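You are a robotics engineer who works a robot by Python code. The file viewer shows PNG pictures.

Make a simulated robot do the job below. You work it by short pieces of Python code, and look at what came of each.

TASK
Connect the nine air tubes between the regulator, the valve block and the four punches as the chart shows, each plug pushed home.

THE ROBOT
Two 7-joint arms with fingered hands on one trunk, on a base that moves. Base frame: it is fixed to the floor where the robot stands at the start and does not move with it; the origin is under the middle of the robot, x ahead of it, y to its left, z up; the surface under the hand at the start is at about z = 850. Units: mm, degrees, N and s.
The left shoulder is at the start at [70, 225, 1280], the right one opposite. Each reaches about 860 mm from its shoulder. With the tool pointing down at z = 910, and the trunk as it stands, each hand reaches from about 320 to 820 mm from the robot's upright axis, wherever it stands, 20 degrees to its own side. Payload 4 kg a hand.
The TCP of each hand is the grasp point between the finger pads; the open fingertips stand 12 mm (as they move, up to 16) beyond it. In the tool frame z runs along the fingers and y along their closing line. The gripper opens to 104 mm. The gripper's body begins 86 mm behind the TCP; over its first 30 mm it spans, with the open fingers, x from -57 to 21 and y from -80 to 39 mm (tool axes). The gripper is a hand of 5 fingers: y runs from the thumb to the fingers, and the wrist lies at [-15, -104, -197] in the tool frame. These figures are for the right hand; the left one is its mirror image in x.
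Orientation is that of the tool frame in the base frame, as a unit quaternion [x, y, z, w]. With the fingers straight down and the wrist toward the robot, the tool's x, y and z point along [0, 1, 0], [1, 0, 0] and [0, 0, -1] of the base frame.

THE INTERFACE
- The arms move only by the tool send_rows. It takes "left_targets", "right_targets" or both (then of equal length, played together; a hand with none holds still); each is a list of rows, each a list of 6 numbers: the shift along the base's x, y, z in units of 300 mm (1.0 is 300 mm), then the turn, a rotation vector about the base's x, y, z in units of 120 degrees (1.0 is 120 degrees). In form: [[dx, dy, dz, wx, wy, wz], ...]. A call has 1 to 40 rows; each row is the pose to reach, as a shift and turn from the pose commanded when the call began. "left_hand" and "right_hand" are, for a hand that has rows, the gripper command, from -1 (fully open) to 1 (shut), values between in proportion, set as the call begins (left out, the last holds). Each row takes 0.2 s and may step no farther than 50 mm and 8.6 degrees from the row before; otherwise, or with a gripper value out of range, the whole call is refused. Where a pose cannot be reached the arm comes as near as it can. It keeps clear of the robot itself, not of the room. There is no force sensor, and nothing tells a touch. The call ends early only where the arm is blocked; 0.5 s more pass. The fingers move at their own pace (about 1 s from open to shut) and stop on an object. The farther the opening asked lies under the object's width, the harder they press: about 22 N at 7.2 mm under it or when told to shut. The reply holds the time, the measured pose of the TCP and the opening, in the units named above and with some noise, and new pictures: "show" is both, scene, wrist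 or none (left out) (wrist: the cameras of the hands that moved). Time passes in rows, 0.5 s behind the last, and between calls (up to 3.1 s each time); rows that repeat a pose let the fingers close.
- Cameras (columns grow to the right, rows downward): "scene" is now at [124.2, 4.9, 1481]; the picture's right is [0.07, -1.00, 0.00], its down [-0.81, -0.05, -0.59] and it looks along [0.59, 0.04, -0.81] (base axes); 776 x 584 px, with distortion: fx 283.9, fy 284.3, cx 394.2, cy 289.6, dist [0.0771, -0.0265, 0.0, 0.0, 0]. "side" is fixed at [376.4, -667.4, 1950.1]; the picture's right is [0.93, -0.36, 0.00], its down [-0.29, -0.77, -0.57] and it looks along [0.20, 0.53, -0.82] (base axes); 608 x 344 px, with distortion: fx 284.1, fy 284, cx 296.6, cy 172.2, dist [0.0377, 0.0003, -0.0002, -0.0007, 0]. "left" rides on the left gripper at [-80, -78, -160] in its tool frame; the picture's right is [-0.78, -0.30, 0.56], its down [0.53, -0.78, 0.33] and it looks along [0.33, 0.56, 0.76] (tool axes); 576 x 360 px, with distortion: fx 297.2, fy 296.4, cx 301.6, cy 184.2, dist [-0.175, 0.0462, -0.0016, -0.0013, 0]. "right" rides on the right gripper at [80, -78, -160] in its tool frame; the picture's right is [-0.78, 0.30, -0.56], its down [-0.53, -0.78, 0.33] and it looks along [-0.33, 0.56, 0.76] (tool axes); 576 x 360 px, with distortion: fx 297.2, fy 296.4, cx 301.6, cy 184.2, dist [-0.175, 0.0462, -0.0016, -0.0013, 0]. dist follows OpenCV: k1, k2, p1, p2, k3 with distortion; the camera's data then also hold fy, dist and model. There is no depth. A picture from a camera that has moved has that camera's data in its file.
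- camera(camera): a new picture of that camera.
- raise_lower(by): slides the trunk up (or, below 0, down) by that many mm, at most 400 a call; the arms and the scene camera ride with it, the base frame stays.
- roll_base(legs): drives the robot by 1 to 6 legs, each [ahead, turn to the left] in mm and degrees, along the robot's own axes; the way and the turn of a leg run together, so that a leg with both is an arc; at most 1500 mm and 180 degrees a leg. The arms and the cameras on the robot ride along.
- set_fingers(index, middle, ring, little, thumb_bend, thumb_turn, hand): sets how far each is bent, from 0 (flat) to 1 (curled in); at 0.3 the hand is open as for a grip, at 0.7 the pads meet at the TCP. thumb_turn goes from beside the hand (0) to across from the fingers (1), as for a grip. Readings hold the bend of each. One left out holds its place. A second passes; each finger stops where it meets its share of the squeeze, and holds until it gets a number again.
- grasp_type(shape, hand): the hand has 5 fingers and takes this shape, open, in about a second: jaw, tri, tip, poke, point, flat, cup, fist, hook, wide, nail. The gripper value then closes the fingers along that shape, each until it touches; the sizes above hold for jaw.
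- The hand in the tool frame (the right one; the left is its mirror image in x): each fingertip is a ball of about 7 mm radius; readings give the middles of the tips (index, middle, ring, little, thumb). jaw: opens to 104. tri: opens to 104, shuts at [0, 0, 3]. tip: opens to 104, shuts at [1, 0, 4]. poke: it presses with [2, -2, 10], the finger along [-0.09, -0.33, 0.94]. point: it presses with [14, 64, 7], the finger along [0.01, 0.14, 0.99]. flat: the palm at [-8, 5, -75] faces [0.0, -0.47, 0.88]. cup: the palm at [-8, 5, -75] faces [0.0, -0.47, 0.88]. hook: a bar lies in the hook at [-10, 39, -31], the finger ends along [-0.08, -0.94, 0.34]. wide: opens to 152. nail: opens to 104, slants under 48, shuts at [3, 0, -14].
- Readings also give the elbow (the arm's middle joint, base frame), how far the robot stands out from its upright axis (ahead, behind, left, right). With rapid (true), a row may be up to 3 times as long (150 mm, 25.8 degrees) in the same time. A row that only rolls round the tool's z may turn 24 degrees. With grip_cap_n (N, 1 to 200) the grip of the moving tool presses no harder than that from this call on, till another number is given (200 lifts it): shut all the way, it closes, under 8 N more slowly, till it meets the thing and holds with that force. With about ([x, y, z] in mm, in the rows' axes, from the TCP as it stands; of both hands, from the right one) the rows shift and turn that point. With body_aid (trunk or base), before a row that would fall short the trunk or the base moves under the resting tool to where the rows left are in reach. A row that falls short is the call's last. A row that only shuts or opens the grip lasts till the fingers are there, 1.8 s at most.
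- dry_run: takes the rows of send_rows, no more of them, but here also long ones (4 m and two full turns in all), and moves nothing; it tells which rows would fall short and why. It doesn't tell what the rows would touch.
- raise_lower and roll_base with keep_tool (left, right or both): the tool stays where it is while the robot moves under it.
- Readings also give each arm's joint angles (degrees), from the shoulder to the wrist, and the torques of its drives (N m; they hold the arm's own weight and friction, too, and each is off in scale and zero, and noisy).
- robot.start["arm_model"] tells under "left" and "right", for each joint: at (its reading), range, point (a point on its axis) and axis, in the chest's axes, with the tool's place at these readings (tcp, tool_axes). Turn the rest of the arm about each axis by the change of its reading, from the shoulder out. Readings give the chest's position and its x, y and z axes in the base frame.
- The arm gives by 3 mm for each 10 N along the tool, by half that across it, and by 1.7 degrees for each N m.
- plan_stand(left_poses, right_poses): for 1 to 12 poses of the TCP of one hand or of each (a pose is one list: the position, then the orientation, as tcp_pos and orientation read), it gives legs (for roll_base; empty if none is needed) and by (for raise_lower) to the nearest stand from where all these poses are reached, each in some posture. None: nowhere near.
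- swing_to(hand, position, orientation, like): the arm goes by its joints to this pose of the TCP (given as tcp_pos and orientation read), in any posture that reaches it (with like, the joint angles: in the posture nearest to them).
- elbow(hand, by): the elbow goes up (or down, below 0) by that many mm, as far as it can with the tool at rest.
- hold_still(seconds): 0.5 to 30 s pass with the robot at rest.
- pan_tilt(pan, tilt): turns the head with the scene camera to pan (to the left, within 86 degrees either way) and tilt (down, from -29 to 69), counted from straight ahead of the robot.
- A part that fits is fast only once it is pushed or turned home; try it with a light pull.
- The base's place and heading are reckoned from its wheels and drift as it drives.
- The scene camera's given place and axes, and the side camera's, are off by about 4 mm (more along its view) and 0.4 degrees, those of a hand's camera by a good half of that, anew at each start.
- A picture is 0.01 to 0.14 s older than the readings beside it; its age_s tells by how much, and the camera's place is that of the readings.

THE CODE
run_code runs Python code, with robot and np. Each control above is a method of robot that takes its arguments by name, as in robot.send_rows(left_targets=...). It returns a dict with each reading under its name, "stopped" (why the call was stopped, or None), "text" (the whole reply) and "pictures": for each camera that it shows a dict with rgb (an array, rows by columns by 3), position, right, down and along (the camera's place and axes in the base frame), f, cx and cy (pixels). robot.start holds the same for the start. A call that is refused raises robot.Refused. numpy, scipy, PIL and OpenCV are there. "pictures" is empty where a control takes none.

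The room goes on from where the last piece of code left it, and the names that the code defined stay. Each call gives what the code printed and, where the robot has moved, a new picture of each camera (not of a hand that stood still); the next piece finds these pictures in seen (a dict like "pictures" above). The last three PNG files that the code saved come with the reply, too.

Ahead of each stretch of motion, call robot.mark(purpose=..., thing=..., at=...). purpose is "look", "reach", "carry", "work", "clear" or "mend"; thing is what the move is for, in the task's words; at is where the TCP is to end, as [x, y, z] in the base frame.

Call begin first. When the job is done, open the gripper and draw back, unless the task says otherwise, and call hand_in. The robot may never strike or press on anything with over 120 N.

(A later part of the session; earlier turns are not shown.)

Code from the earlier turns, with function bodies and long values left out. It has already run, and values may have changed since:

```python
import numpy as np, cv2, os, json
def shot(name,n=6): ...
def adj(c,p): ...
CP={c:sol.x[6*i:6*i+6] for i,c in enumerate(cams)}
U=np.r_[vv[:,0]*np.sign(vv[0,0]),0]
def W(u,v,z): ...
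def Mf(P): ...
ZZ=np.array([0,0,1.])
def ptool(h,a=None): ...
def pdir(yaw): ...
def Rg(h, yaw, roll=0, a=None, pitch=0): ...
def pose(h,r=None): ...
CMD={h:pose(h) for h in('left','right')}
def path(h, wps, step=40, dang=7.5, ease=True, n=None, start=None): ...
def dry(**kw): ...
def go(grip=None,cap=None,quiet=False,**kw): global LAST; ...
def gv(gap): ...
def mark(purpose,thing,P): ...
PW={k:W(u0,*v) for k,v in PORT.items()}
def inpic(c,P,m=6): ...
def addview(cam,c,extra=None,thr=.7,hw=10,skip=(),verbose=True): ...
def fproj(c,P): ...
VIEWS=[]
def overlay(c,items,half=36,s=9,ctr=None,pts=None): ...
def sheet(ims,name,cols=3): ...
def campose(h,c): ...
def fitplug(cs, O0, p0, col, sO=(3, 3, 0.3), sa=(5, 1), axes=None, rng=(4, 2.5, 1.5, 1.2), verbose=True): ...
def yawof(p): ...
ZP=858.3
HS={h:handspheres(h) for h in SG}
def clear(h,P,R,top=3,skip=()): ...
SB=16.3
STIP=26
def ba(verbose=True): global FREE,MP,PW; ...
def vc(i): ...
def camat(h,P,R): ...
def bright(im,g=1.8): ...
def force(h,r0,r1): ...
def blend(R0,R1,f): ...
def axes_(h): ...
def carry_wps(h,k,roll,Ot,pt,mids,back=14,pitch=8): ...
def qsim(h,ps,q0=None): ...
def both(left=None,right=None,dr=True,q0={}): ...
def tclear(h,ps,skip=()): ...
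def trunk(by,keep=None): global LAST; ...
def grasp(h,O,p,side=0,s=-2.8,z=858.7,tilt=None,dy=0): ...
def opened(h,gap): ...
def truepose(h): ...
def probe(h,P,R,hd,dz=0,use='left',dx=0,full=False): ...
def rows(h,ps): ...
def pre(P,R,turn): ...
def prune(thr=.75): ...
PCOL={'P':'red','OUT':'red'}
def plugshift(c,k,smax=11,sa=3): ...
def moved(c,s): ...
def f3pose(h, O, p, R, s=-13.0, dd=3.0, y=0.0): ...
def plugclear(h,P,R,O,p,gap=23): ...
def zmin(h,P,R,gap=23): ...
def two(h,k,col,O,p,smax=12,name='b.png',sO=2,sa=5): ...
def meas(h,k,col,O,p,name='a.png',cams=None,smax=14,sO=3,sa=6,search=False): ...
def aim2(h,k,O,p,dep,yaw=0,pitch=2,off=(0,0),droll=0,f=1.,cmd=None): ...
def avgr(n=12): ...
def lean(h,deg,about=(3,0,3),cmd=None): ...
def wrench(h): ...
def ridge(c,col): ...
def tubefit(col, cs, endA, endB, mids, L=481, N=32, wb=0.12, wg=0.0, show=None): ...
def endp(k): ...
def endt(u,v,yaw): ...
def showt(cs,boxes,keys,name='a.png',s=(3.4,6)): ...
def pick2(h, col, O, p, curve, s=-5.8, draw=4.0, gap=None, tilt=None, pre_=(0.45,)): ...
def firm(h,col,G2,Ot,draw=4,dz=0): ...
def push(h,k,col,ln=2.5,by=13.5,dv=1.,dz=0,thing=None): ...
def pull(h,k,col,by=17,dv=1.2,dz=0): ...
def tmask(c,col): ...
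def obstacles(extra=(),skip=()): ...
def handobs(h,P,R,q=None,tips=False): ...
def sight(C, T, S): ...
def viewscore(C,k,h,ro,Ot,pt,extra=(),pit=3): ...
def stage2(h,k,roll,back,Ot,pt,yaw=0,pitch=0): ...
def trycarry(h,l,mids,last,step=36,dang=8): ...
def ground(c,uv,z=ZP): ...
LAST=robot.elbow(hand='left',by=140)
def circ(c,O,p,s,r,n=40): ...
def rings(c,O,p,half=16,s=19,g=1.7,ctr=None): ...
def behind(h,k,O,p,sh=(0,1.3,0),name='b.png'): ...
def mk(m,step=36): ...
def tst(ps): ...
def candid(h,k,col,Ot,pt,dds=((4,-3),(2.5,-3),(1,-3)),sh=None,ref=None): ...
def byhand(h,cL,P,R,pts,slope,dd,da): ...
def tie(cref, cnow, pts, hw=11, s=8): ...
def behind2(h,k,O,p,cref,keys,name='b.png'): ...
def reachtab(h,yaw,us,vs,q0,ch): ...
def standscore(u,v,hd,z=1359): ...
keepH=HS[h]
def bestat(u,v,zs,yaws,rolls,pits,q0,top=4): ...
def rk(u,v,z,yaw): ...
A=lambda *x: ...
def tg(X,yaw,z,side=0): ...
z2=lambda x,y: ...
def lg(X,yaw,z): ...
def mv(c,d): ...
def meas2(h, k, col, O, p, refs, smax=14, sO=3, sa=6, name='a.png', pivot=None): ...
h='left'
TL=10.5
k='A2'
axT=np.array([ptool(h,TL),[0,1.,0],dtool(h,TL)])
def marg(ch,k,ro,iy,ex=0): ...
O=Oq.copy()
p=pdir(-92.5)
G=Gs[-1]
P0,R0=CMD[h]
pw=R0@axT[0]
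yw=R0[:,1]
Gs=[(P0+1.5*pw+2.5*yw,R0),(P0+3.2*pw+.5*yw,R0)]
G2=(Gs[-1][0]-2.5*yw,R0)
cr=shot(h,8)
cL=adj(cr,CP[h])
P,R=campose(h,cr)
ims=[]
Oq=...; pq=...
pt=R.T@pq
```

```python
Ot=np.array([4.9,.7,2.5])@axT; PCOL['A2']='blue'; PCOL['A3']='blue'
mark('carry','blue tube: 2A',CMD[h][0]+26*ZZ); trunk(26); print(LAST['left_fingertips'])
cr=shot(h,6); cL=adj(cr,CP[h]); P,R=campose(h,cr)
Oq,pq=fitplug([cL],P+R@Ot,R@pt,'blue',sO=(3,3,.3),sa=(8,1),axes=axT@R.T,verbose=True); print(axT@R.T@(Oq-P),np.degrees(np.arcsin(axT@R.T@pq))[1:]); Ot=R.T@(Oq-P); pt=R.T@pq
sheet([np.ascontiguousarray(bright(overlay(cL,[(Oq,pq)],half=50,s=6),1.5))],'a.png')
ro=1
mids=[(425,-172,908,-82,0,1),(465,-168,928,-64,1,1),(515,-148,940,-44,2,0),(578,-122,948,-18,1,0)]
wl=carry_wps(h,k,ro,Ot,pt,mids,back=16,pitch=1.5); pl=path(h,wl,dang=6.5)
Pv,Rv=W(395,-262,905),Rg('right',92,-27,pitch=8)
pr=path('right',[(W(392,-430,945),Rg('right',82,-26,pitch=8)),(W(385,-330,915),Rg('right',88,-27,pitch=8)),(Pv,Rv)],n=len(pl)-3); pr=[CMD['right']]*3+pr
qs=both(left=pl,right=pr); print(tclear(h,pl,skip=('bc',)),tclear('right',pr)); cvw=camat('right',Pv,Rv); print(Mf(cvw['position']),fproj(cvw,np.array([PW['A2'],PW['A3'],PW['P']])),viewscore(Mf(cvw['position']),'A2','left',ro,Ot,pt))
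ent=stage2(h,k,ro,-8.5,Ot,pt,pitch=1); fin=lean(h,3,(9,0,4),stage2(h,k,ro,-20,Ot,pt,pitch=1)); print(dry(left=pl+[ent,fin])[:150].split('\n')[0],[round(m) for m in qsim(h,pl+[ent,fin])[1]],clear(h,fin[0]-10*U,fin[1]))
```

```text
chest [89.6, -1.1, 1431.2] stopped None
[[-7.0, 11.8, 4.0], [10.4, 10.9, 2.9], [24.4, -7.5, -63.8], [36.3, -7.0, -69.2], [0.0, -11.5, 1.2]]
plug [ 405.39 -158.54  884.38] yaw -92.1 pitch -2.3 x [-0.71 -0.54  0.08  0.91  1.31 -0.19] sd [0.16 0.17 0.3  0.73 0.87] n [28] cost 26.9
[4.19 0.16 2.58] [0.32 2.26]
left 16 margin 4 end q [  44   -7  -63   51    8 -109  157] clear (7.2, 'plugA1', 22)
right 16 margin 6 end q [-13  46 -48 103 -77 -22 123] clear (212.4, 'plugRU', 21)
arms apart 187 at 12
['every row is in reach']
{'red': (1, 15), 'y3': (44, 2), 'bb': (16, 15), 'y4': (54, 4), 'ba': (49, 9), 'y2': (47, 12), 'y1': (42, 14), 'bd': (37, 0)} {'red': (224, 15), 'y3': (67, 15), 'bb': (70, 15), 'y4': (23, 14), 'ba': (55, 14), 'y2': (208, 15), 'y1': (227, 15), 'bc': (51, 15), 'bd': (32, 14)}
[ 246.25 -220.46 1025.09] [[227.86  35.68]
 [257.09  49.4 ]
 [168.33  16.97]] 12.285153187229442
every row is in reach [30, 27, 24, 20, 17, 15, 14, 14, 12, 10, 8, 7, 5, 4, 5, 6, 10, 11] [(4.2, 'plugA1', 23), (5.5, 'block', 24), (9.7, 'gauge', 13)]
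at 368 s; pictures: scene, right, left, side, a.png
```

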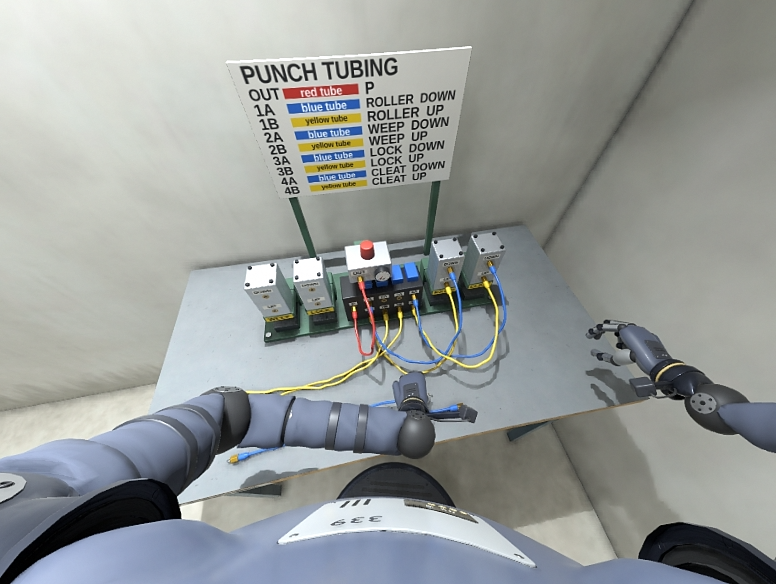

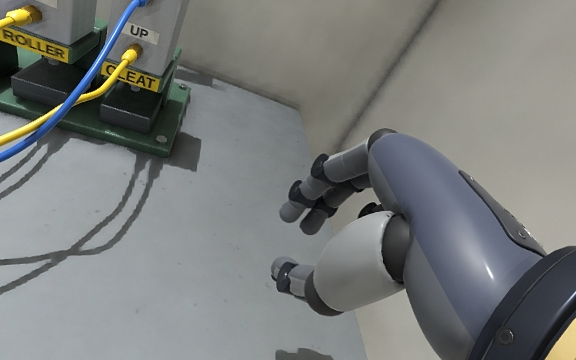

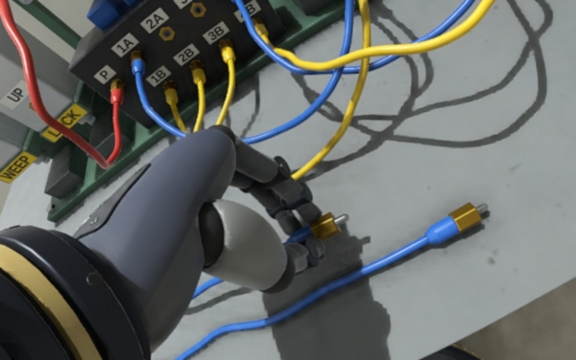

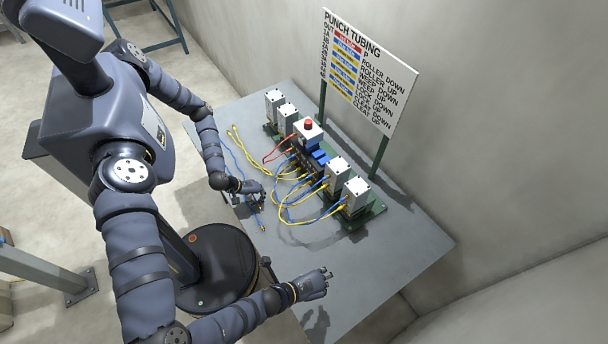

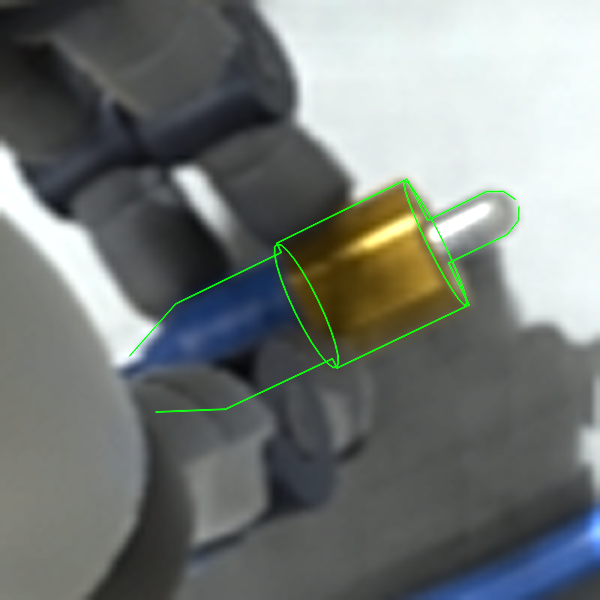

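```python
pt=np.array([1,np.tan(np.radians(-2)),np.tan(np.radians(.7))])@axT; pt/=np.linalg.norm(pt)
wl=carry_wps(h,k,ro,Ot,pt,mids,back=17,pitch=1.5); pl=path(h,wl,dang=6.5)
Pv,Rv=W(398,-262,908),Rg('right',92,-30,pitch=8)
pr=path('right',[(W(392,-430,945),Rg('right',82,-27,pitch=8)),(W(387,-330,915),Rg('right',88,-29,pitch=8)),(Pv,Rv)],n=len(pl)-3); pr=[CMD['right']]*3+pr
qs=both(left=pl,right=pr)
if dry(left=pl,right=pr).startswith('every'):
    mark('carry','blue tube: 2A',pl[-1][0]); go(left=pl,right=pr); r0=LAST; print(LAST['left_fingertips'])
    Pt,Rt=pose(h); O3,p3=meas2(h,k,'blue',Pt+Rt@Ot,Rt@pt,('B3','B4','A4'))
```

```text
left 16 margin 3 end q [  46   -8  -64   48   13 -109  159] clear (7.6, 'plugA1', 22)
right 16 margin 6 end q [-16  44 -44 102 -88 -21 131] clear (211.4, 'plugRU', 21)
arms apart 189 at 14
['every row is in reach']
left: uvz [ 619.94 -107.56  951.4 ] err [-1.73 -0.51 -0.64] rot [ 0.    0.07 -0.03] gap 9.5 q [46, -7, -66, 48, 16, -109, 160] chest z 1433.1
right: uvz [ 399.07 -261.57  907.6 ] err [ 1.07  0.43 -0.4 ] rot [-0.46 -0.08  0.07] gap 23.1 q [32, 52, -109, 102, -70, -55, 142] chest z 1433.1
[[-8.8, 10.3, 3.3], [10.3, 12.6, 3.0], [24.6, -3.7, -65.8], [37.7, -4.7, -70.1], [0.9, -10.4, 2.1]]
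tip-port [-17.8  -0.   -6.3] miss [-0.8 -6.8] yaw -2.7 pitch -1.7 
 in hand [3.2 1.3 5.6] [-11.6   2.5   3.5] true-cmd [-0.5  0.3 -1.6] cam [ 2.1 -0.5 -0.1] ['A3'] F [0. 0. 0.] [[9.1, 10.3, 2.4], [-9.9, 12.6, 4.1], [-0.7, -10.4, 2.2]]
at 372 s; pictures: scene, right, left, side, a.png
```

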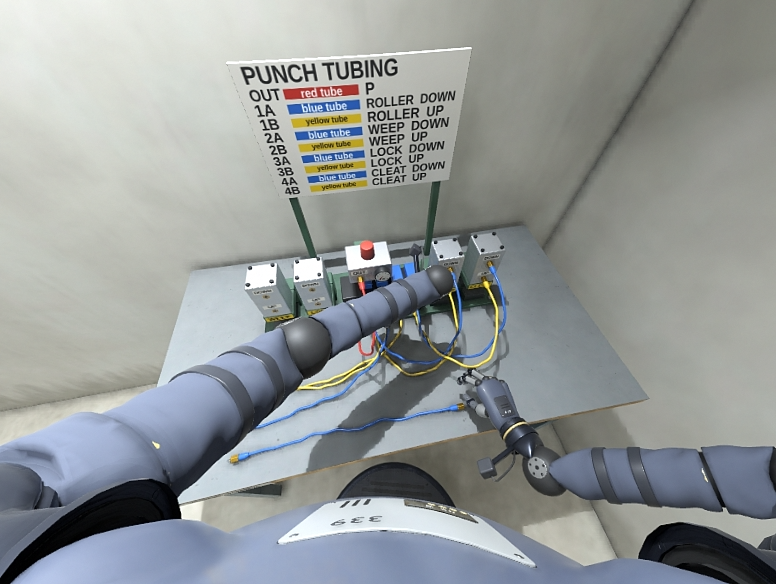

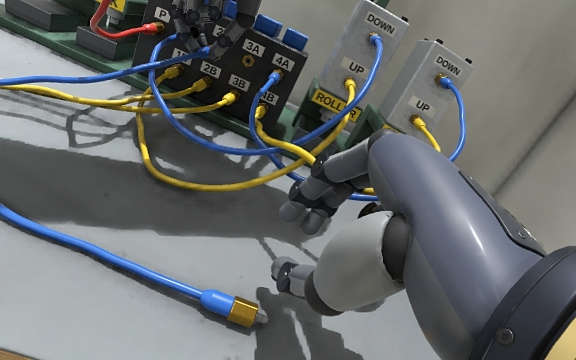

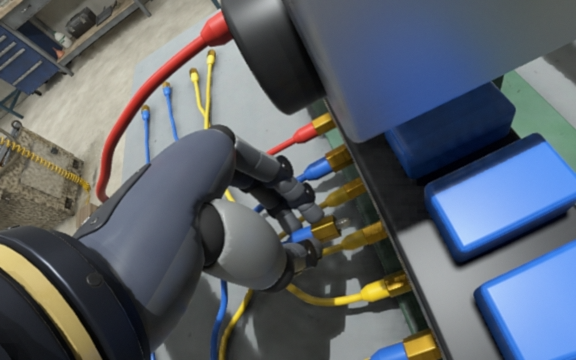

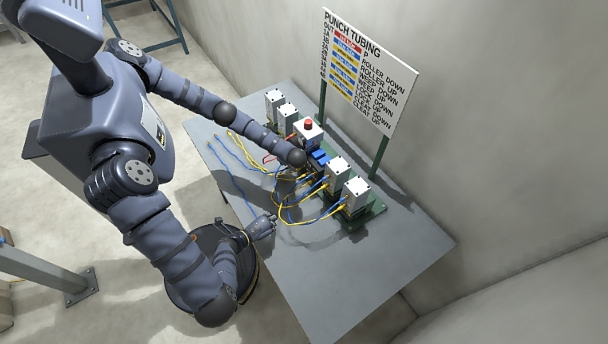

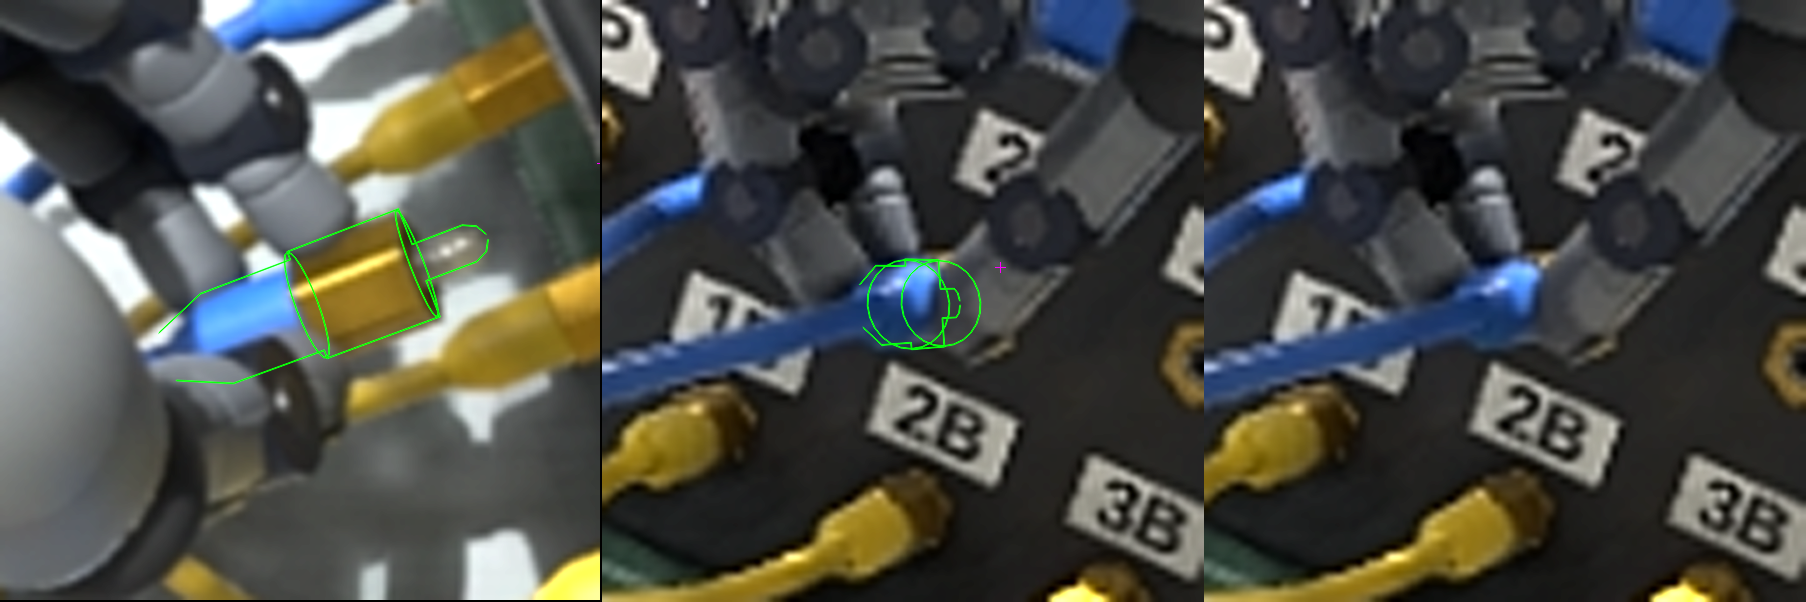

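```python
cRr=shot('right',12); iR=addview('right',cRr,hw=5); ba(False); cR=vc(iR); VIEWS.pop(iR); cv=cR
cLr=shot('left',8); cL0=adj(cLr,CP['left'])
for kk in('P','A1','B1','B2','B3','B4','A4','RU','RD'): print(kk,[Mf(plugshift(c,kk)[0]).round(1) if inpic(c,PW[kk]-20*U) else None for c in(cR,cL0)])
```

```text
right 1 {'A3': [0.6, -0.1]}
P [array([-0.5,  0.8,  0.2]), array([2.5, 0.8, 0.7])]
A1 [array([-0.7,  0.5, -2.4]), array([ 3.2, -0.1, -0.2])]
B1 [array([ 0.3, -1.3, -0.7]), array([2.4, 0. , 0. ])]
B2 [array([-0.7,  0.7, -0.5]), array([2.2, 0.3, 0.2])]
B3 [array([-0.4, -0.6, -1.3]), array([ 2.1, -0.4, -0.1])]
B4 [array([ 0.4, -0.3,  1.3]), array([-2.6, -0.2,  0.2])]
A4 [array([-0.5,  2.7, -0.7]), None]
RU [array([-0. ,  0. ,  0.4]), None]
RD [array([-0.3, -3.1, -1.9]), None]
at 372 s; pictures: none, as the robot has not moved
```

```python
dL=W(2.3,.1,0); cL=mv(cL0,-dL); P,R=campose(h,cLr); P=P-dL; ims=[]; cand=[]
for dd,da in((5.5,3),(4,0),(4,-3),(2.5,0)):
    p0=R@(np.array([1,-.08,np.tan(np.radians(da))])@axT); p0/=np.linalg.norm(p0)
    Oq,pq=fitplug([cL],P+R@(np.array([3.8+(5-dd)*.45,1.3-(5-dd)*.5,dd])@axT),p0,'blue',sO=(2,2,.1),sa=(5,.2),axes=axT@R.T,verbose=False); cand.append((Oq,pq))
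    print(dd,da,'in hand',(axT@R.T@(Oq-P)).round(1),np.degrees(np.arcsin(axT@R.T@pq))[1:].round(1),'tip',Mf(Oq+pq*STIP-PW[k]).round(1),'yaw %.1f pitch %.1f'%(yawof(pq),np.degrees(np.arcsin(pq[2])))); ims.append(rings(cR,Oq,pq,ctr=cand[0][0]-6*cand[0][1]))
sheet(ims+[rings(cR,PW['B2']-SB*U,U),rings(cR,PW['B3']-SB*U,U)],'a.png',3)
```

```text
5.5 3 in hand [3.7 1.1 5.5] [-4.9  3. ] tip [-18.1  -0.9  -6.1] yaw -2.9 pitch -0.9
4 0 in hand [4.  0.5 4. ] [-6.2  0. ] tip [-17.9  -2.1  -3.3] yaw -4.2 pitch 2.0
4 -3 in hand [4.5 0.3 4. ] [-7.1 -2.9] tip [-17.5  -2.6  -1.9] yaw -5.1 pitch 5.0
2.5 0 in hand [ 4.2 -0.2  2.5] [-6.3  0. ] tip [-17.7  -2.8  -1.7] yaw -4.3 pitch 2.0
at 372 s; pictures: a.png
```

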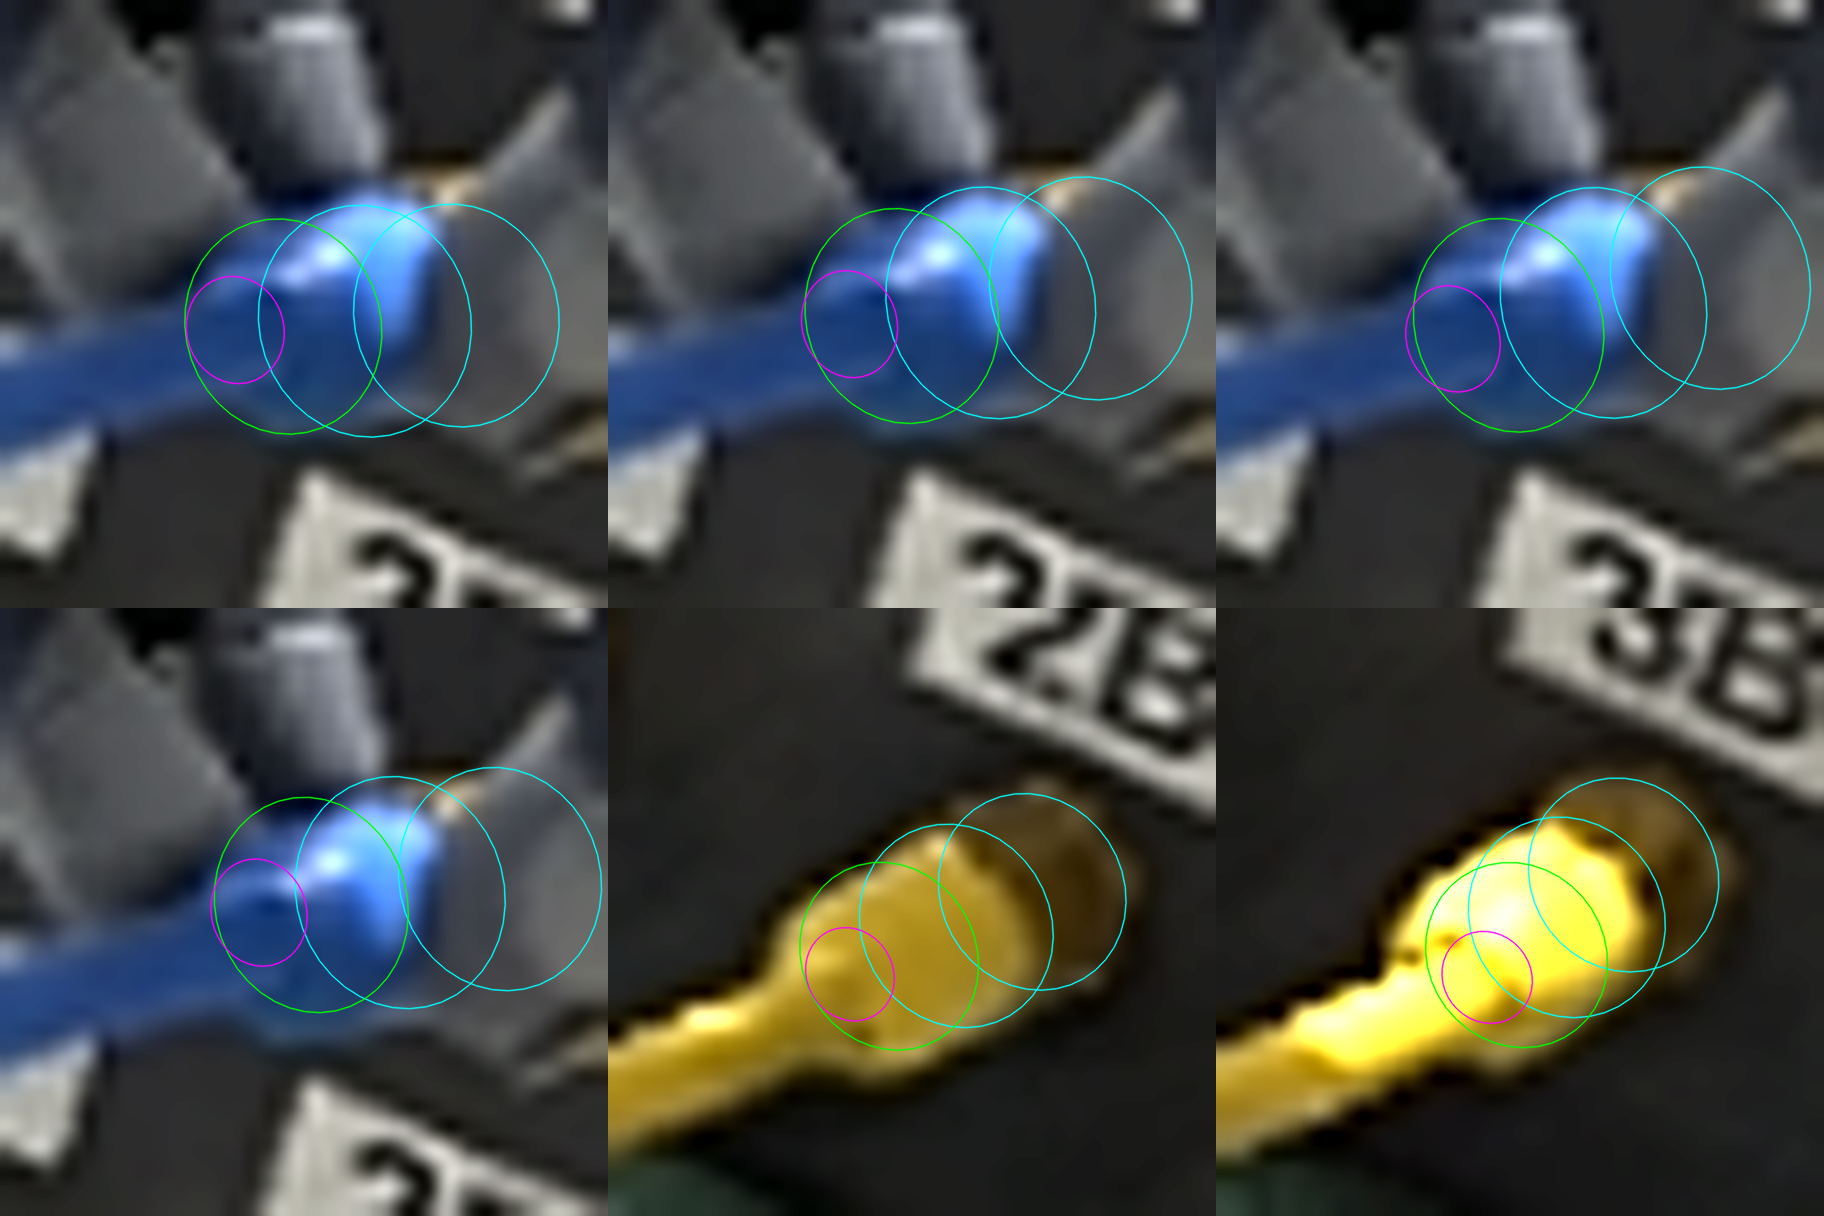

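```python
O3=.3*cand[1][0]+.7*cand[2][0]; p3=.3*cand[1][1]+.7*cand[2][1]; p3/=np.linalg.norm(p3)
OtA=R.T@(O3-P); ptA=R.T@p3
ps=[aim2(h,k,O3,p3,-11,pitch=3.5,f=.7,off=(-.5,-.4)),aim2(h,k,O3,p3,-3,pitch=3.5)]
ent=aim2(h,k,O3,p3,8.5,pitch=3.5,off=(0,2)); fin=lean(h,1.5,(9,0,4),aim2(h,k,O3,p3,22,pitch=3.5,off=(0,3)))
print([clear(h,*q,top=3) for q in ps+[(fin[0]-12*U,fin[1])]],tclear(h,ps,skip=('bc',))); t=dry(left=ps+[ent,fin]); print(t[:120],[round(m) for m in qsim(h,ps+[ent,fin])[1]])
def view2(h,k,col,OtA,ptA,refs,keys=('A4','B4','A3','B3','P','B1'),name='a.png'):
    o='left' if h=='right' else 'right'; cr=shot(h,8); c0=adj(cr,CP[h]); ds=[plugshift(c0,q)[0] for q in refs]; d=np.median(ds,0); c1=mv(c0,-d); P,R=campose(h,cr); P=P-d
    cN=adj(shot(o,10),CP[o]); t=np.array(tie(cv,cN,[PW[q]+17*ZZ for q in keys])); t=t[t[:,2]>.85]; sh=np.median(t[:,:2],0) if len(t) else np.zeros(2); cI=moved(cN,W(0,*sh))
    a=np.array([ptA,np.cross(np.cross(ptA,[0,1,0]),ptA),np.cross(ptA,[0,1,0])]); a/=np.linalg.norm(a,axis=1)[:,None]
    O,p=fitplug([c1],P+R@OtA,R@ptA,col,sO=(2.5,1.5,.15),sa=(4,.3),axes=a@R.T,verbose=False)
    print('cam',np.round([Mf(x) for x in ds],1).tolist(),'tie',sh,len(t),'\n tip',Mf(O+p*STIP-PW[k]).round(1),'yaw %.1f pitch %.1f'%(yawof(p),np.degrees(np.arcsin(p[2]))),'in hand',(axes_(h)@R.T@(O-P)).round(1),'was',(axes_(h)@OtA).round(1),'true-cmd',Mf(P-CMD[h][0]).round(1),'F',force(h,r0,LAST).round(1),[(axes_(h)@np.array(LAST[h+'_fingertips'][i])).round(1).tolist() for i in(0,1,4)])
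    dep=Mf(O+p*STIP-PW[k])[0]; Os=PW[k]+(dep-STIP)*U
    sheet([rings(cI,O,p),rings(cI,Os,U,ctr=O-6*p),np.ascontiguousarray(bright(overlay(c1,[(O,p)],half=50,s=6,pts=[PW[k]]),1.6))],name,3); return O,p
if t.startswith('every'):
    mark('carry','blue tube: 2A',ps[-1][0]); go(left=ps); O3,p3=view2(h,k,'blue',OtA,ptA,('P','A1','B3'))
```

```text
[[(7.7, 'plugA1', 22), (20.5, 'gauge', 13), (27.1, 'block', 24)], [(8.0, 'plugA1', 22), (12.1, 'gauge', 13), (19.4, 'block', 24)], [(1.4, 'gauge', 13), (6.5, 'block', 24), (8.3, 'plugA1', 23)]] {'red': (2, 0), 'y3': (53, 0), 'bb': (18, 0), 'y4': (81, 0), 'ba': (54, 0), 'y2': (51, 0), 'y1': (44, 0), 'bd': (234, 0)}
every row is in reach
left fingertips at the last pose, as now bent (base frame): [[674.0, 54.0, 956.0], [655.0, 49.0, 9 [7, 8, 7, 5]
left: uvz [ 636.63 -107.72  954.5 ] err [ 0.46 -0.4  -0.17] rot [ 0.05 -0.01 -0.07] gap 9.5 q [51, -10, -68, 39, 21, -106, 162] chest z 1432.6
cam [[0.0, 0.0, 0.0], [0.8, -0.8, -0.7], [0.1, 0.0, 0.1]] tie [ 0.75 -0.25] 6 
 tip [-1.7 -1.3  0.2] yaw -0.9 pitch 3.5 in hand [3.8 0.6 4.3] was [4.  0.4 4.3] true-cmd [ 0.7 -1.4 -1.4] F [ 0.2  0.4 -1.1] [[9.1, 10.3, 2.4], [-9.9, 12.6, 4.1], [-0.7, -10.4, 2.2]]
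at 373 s; pictures: scene, left, side, a.png
```

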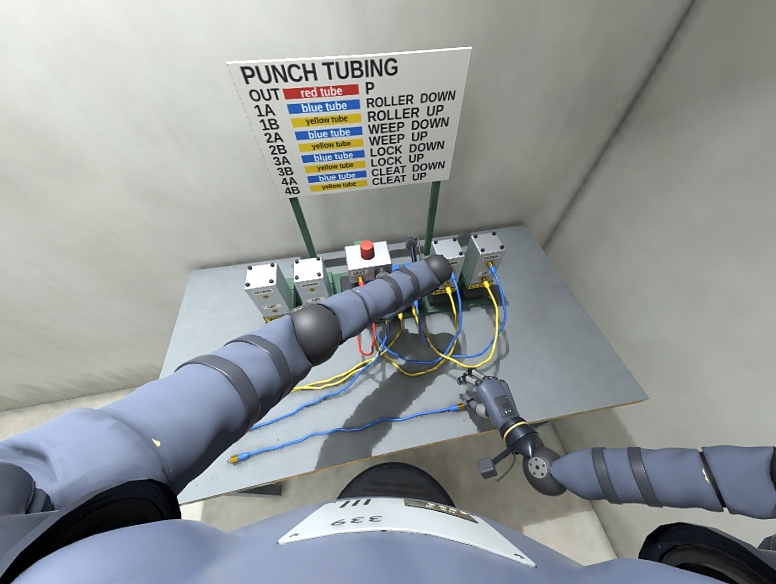

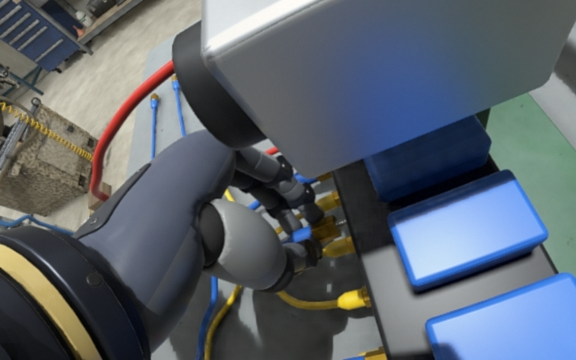

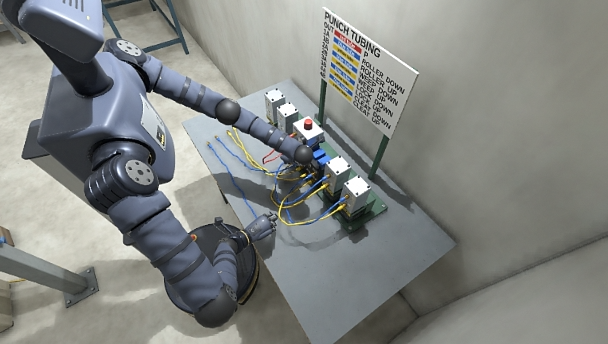

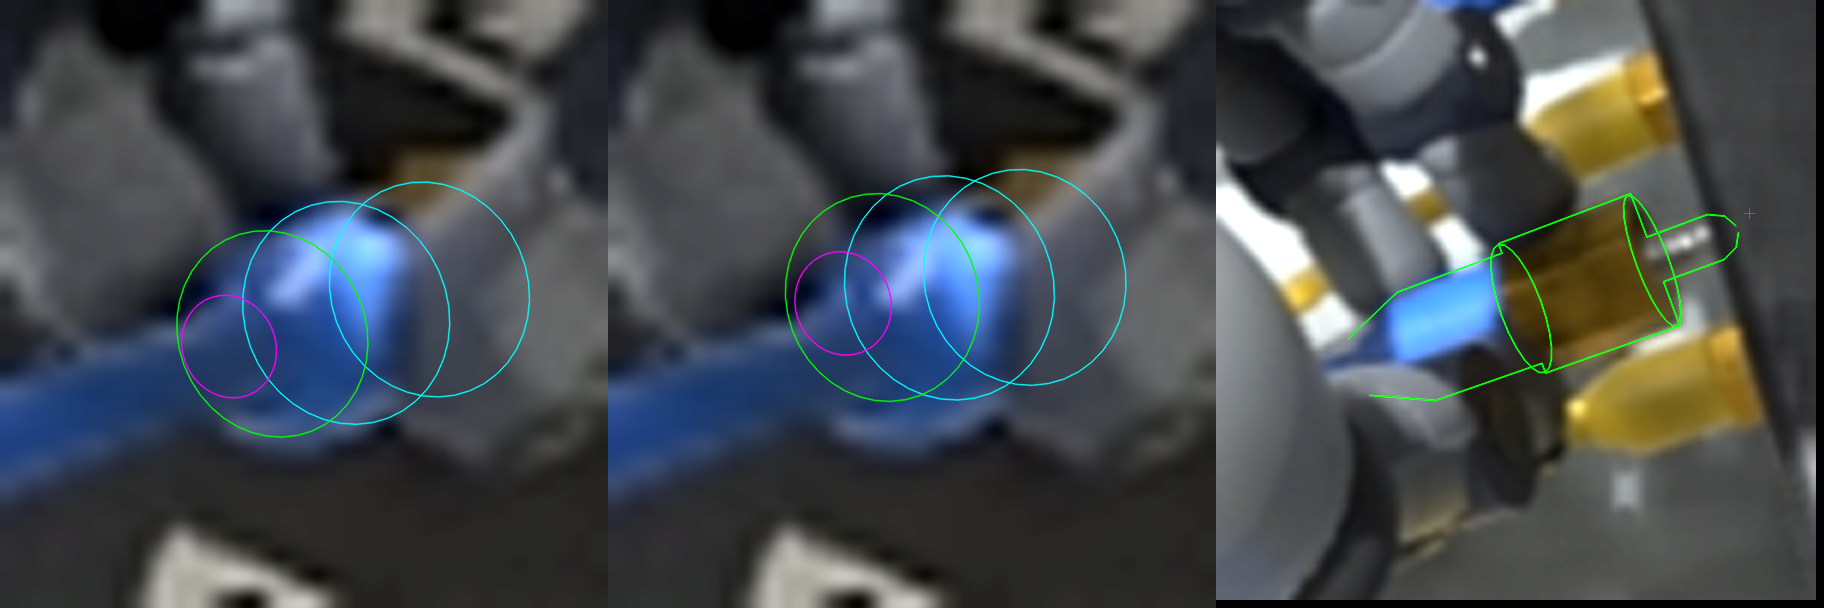

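```python
P0,R0=CMD[h]
ps=[(P0+W(1.5,1.2,.5),R0),(P0+W(5.5,1.3,1.2),R0),lean(h,.5,(9,0,4),(P0+W(8.5,1.3,2.1),R0)),lean(h,1,(9,0,4),(P0+W(10.3,1.3,2.7),R0))]
print(clear(h,ps[-1][0]-3*U,ps[-1][1])); Pb=truepose(h)[0]
mark('work','blue tube: 2A',ps[-1][0]); go(left=ps); print('adv',Mf(truepose(h)[0]-Pb)); O3,p3=view2(h,k,'blue',OtA,ptA,('B3',)); wrench(h)
```

```text
[(6.2, 'gauge', 13), (7.3, 'plugA1', 23), (12.1, 'block', 24)]
left: uvz [ 642.75 -106.03  956.2 ] err [-3.67 -0.   -1.01] rot [-0.19  0.53 -0.22] gap 9.2 q [54, -10, -75, 37, 29, -104, 164] chest z 1434.3
adv [6.27 1.63 2.54]
cam [[-0.2, 1.7, 0.4]] tie [0.25 0.5 ] 5 
 tip [ 4.8 -1.3  2.6] yaw 0.4 pitch 4.0 in hand [3.7 0.1 4.3] was [4.  0.4 4.3] true-cmd [-3.  -2.8 -1.8] F [7.3 0.8 2.1] [[9.1, 10.3, 2.4], [-8.5, 10.8, 3.6], [-0.7, -10.4, 2.2]]
dt [ 4.67  1.83 -0.01 -1.87 -0.97  0.67  0.31] per N at tcp [ 0.47  0.28 -0.01 -0.07 -0.19  0.11  0.03] ratio [10.  7.  2. 27.  5.  6. 10.] F [ 20. -12.  -7.] M [3.2 2.3 2. ]
at 374 s; pictures: scene, left, side, a.png
```

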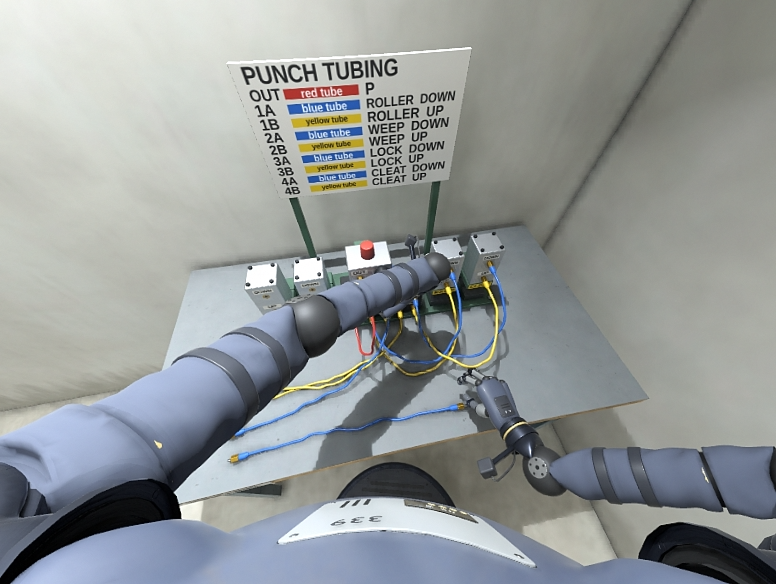

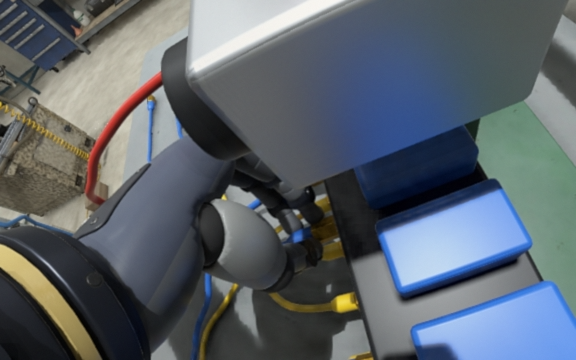

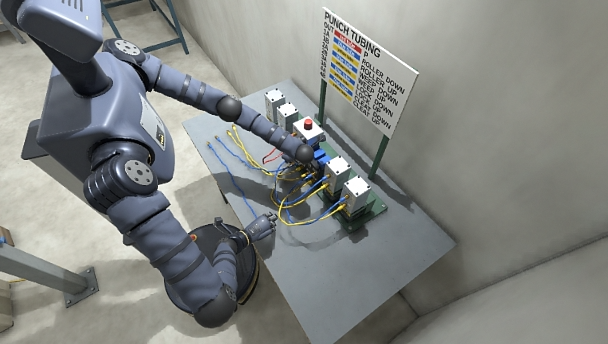

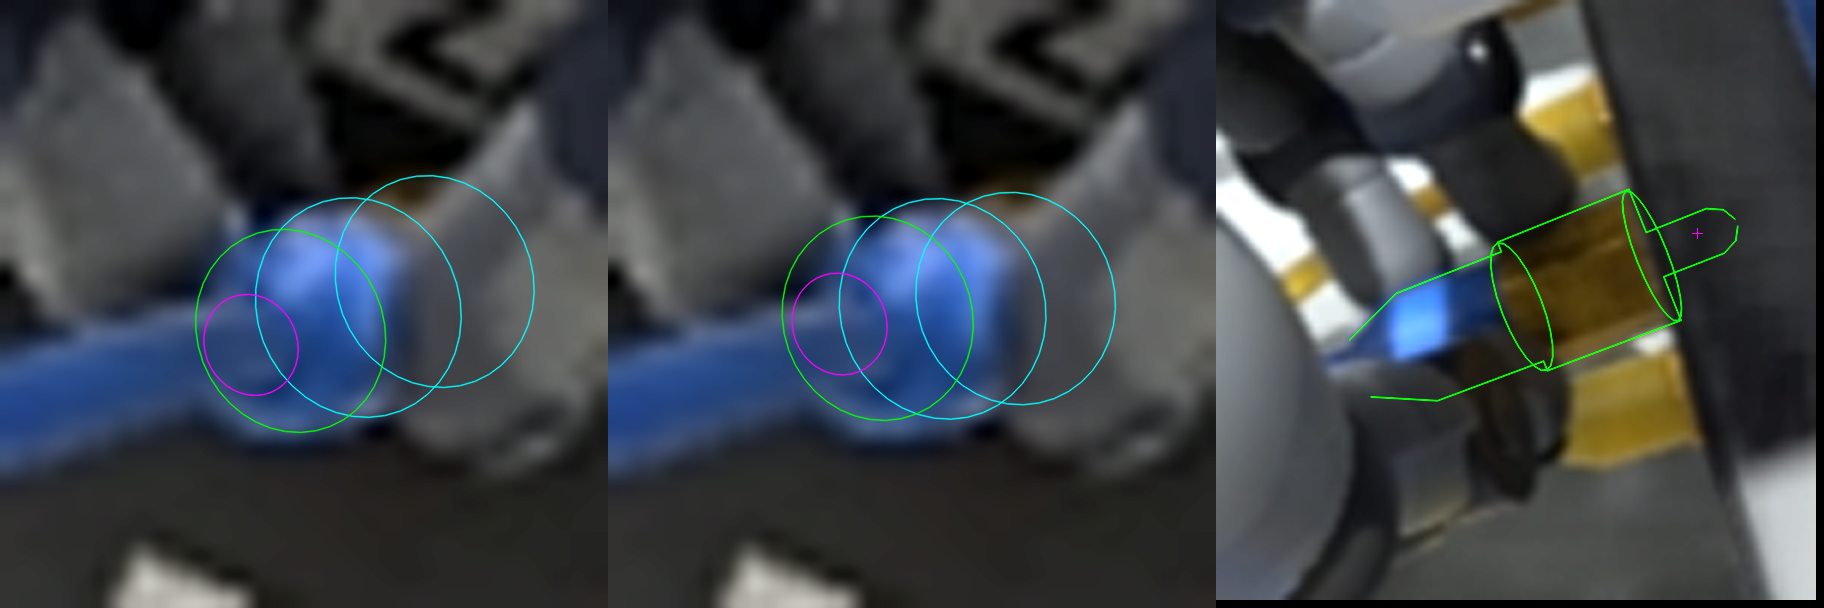

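```python
a=lean(h,1.2,(9,0,4)); b=lean(h,2.3,(9,0,4)); ps=[(a[0]+W(2.5,1.0,.3),a[1]),(b[0]+W(6,1.5,.6),b[1]),(b[0]+W(9.8,1.8,.8),b[1]),(b[0]+W(13.3,2.0,.9),b[1])]
print(clear(h,ps[-1][0]-9*U,ps[-1][1])); t=dry(left=ps); print(t[:60]); Pb=truepose(h)[0]
if t.startswith('every'):
    mark('work','blue tube: 2A',ps[-1][0]); go(left=ps); print('adv',Mf(truepose(h)[0]-Pb),'F',force(h,r0,LAST),[(axes_(h)@np.array(LAST[h+'_fingertips'][i])).round(1).tolist() for i in(0,1,4)]); wrench(h)
    cO,cI=behind2(h,'A2',PW['A2']-SB*U,U,cv,('A4','B4','A3','B3','P'))
```

```text
[(2.9, 'gauge', 13), (4.9, 'block', 24), (5.6, 'plugA1', 23)]
every row is in reach
left fingertips at the last pose, as n
left: uvz [ 654.31 -107.52  961.9 ] err [-5.3  -3.47  4.17] rot [-0.15  0.37 -0.07] gap 9.3 q [56, -10, -79, 35, 32, -102, 165] chest z 1433.3
adv [13.21 -0.58  4.85] F [ 7.56  2.97 -7.88] [[8.0, 4.4, 0.6], [-8.7, 9.4, 3.3], [-0.8, -3.8, 0.1]]
dt [-0.5   3.82 -0.75 -4.39 -0.5   1.07  0.21] per N at tcp [ 0.46  0.28 -0.02 -0.09 -0.19  0.11  0.03] ratio [-1. 14. 44. 49.  3. 10.  7.] F [ 28. -18. -22.] M [5.2 3.2 3.3]
tie [-0.5   1.25] 5
at 376 s; pictures: scene, left, side, b.png
```

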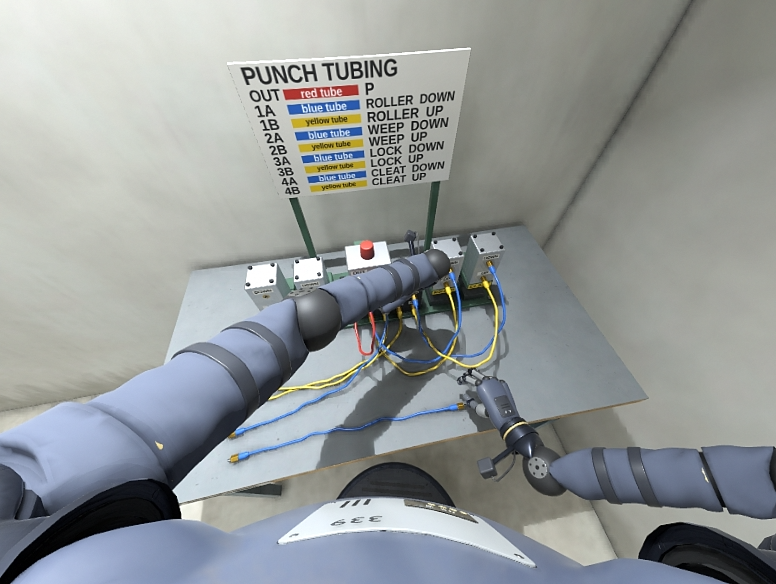

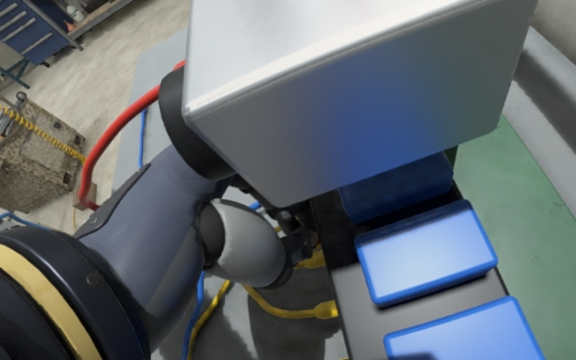

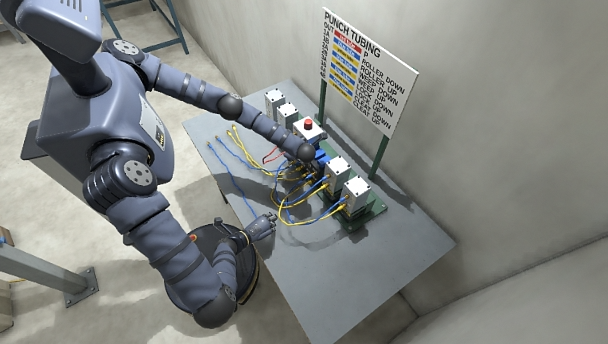

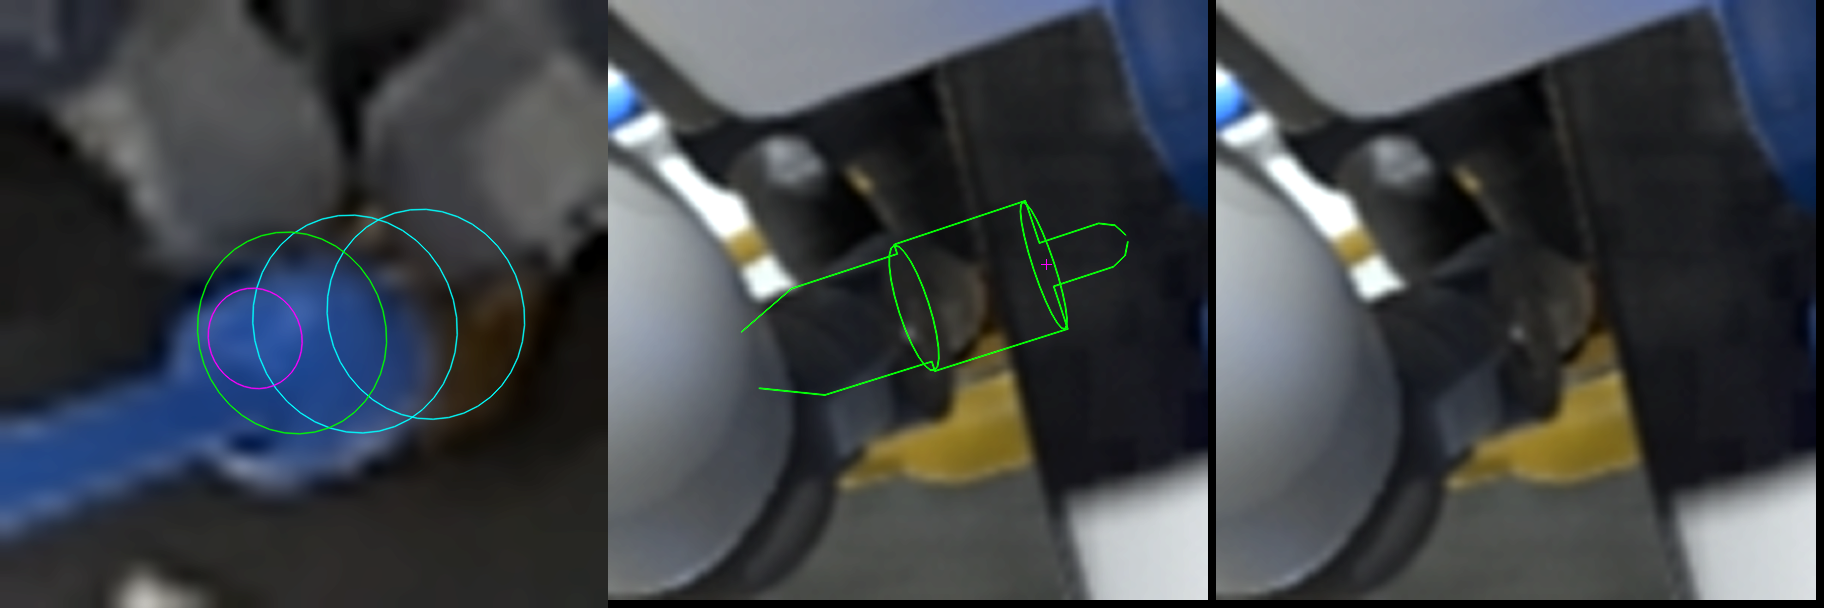

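```python
Pt,Rt,n=truepose(h); print(Mf(Pt),n,Mf(CMD[h][0]),clear(h,Pt,Rt,top=4),np.round(Mf(CMD[h][1]@ptool(h)),3),np.round(Mf(CMD[h][1][:,1]),3))
```

```text
[ 656.6  -108.21  960.67] 0 [ 659.61 -104.05  957.73] [(-4.1, 'gauge', 13), (-1.1, 'block', 24), (8.8, 'reg', 33), (10.7, 'plugA1', 23)] [0.98 0.12 0.16] [-0.12  0.99 -0.02]
at 376 s; pictures: none, as the robot has not moved
```

```python
bias=W(.7,-1.2,-1.3)
Rn=Rg(h,3.5,0,pitch=7); Pf,_=f3pose(h,PW[k]-SB*U,U,Rn,s=-13.5,dd=3.5,y=-.5); Pf=Pf-bias
P0,R0=CMD[h]; ps=[(P0+W(-10,-1.5,.5),blend(R0,Rn,.5)),(Pf,Rn)]
HS[h]=opened(h,21); print(Mf(Pf),clear(h,Pf+bias,Rn)); HS[h]=keepH; t=dry(left=ps); print(t[:40])
mark('mend','blue tube: 2A',Pf); go(left=ps,grip=gv(21)); print(LAST['left_fingertips'])
cr=shot(h,8); c0=adj(cr,CP[h]); ds=[plugshift(c0,q)[0] for q in('B3','B2','A1','P') if inpic(c0,PW[q]-20*U)]; print([Mf(x).round(1) for x in ds])
cO,cI=behind2(h,'A2',PW['A2']-SB*U,U,cv,('A4','B4','A3','B3','P'))
```

```text
[ 637.26 -105.21  955.43] [(5.0, 'plugA1', 23), (12.3, 'gauge', 13), (17.1, 'block', 24)]
every row is in reach
left fingertips at
left: uvz [ 635.96 -106.13  954.2 ] err [-1.3  -0.93 -1.23] rot [0.   0.13 0.05] gap 20.2 q [54, -8, -80, 41, 32, -105, 164] chest z 1431.6
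[[-7.1, 16.5, 4.3], [8.5, 17.9, 4.7], [26.0, -6.6, -55.4], [35.3, -7.5, -62.9], [0.1, -19.2, 3.0]]
[array([-1. , -0.2,  0.2]), array([ 1.5, -0.8, -0.5]), array([-0.3, -0.2, -0.1]), array([ 1.9,  0.2, -0.1])]
tie [1.5  0.75] 5
at 377 s; pictures: scene, left, side, b.png
```

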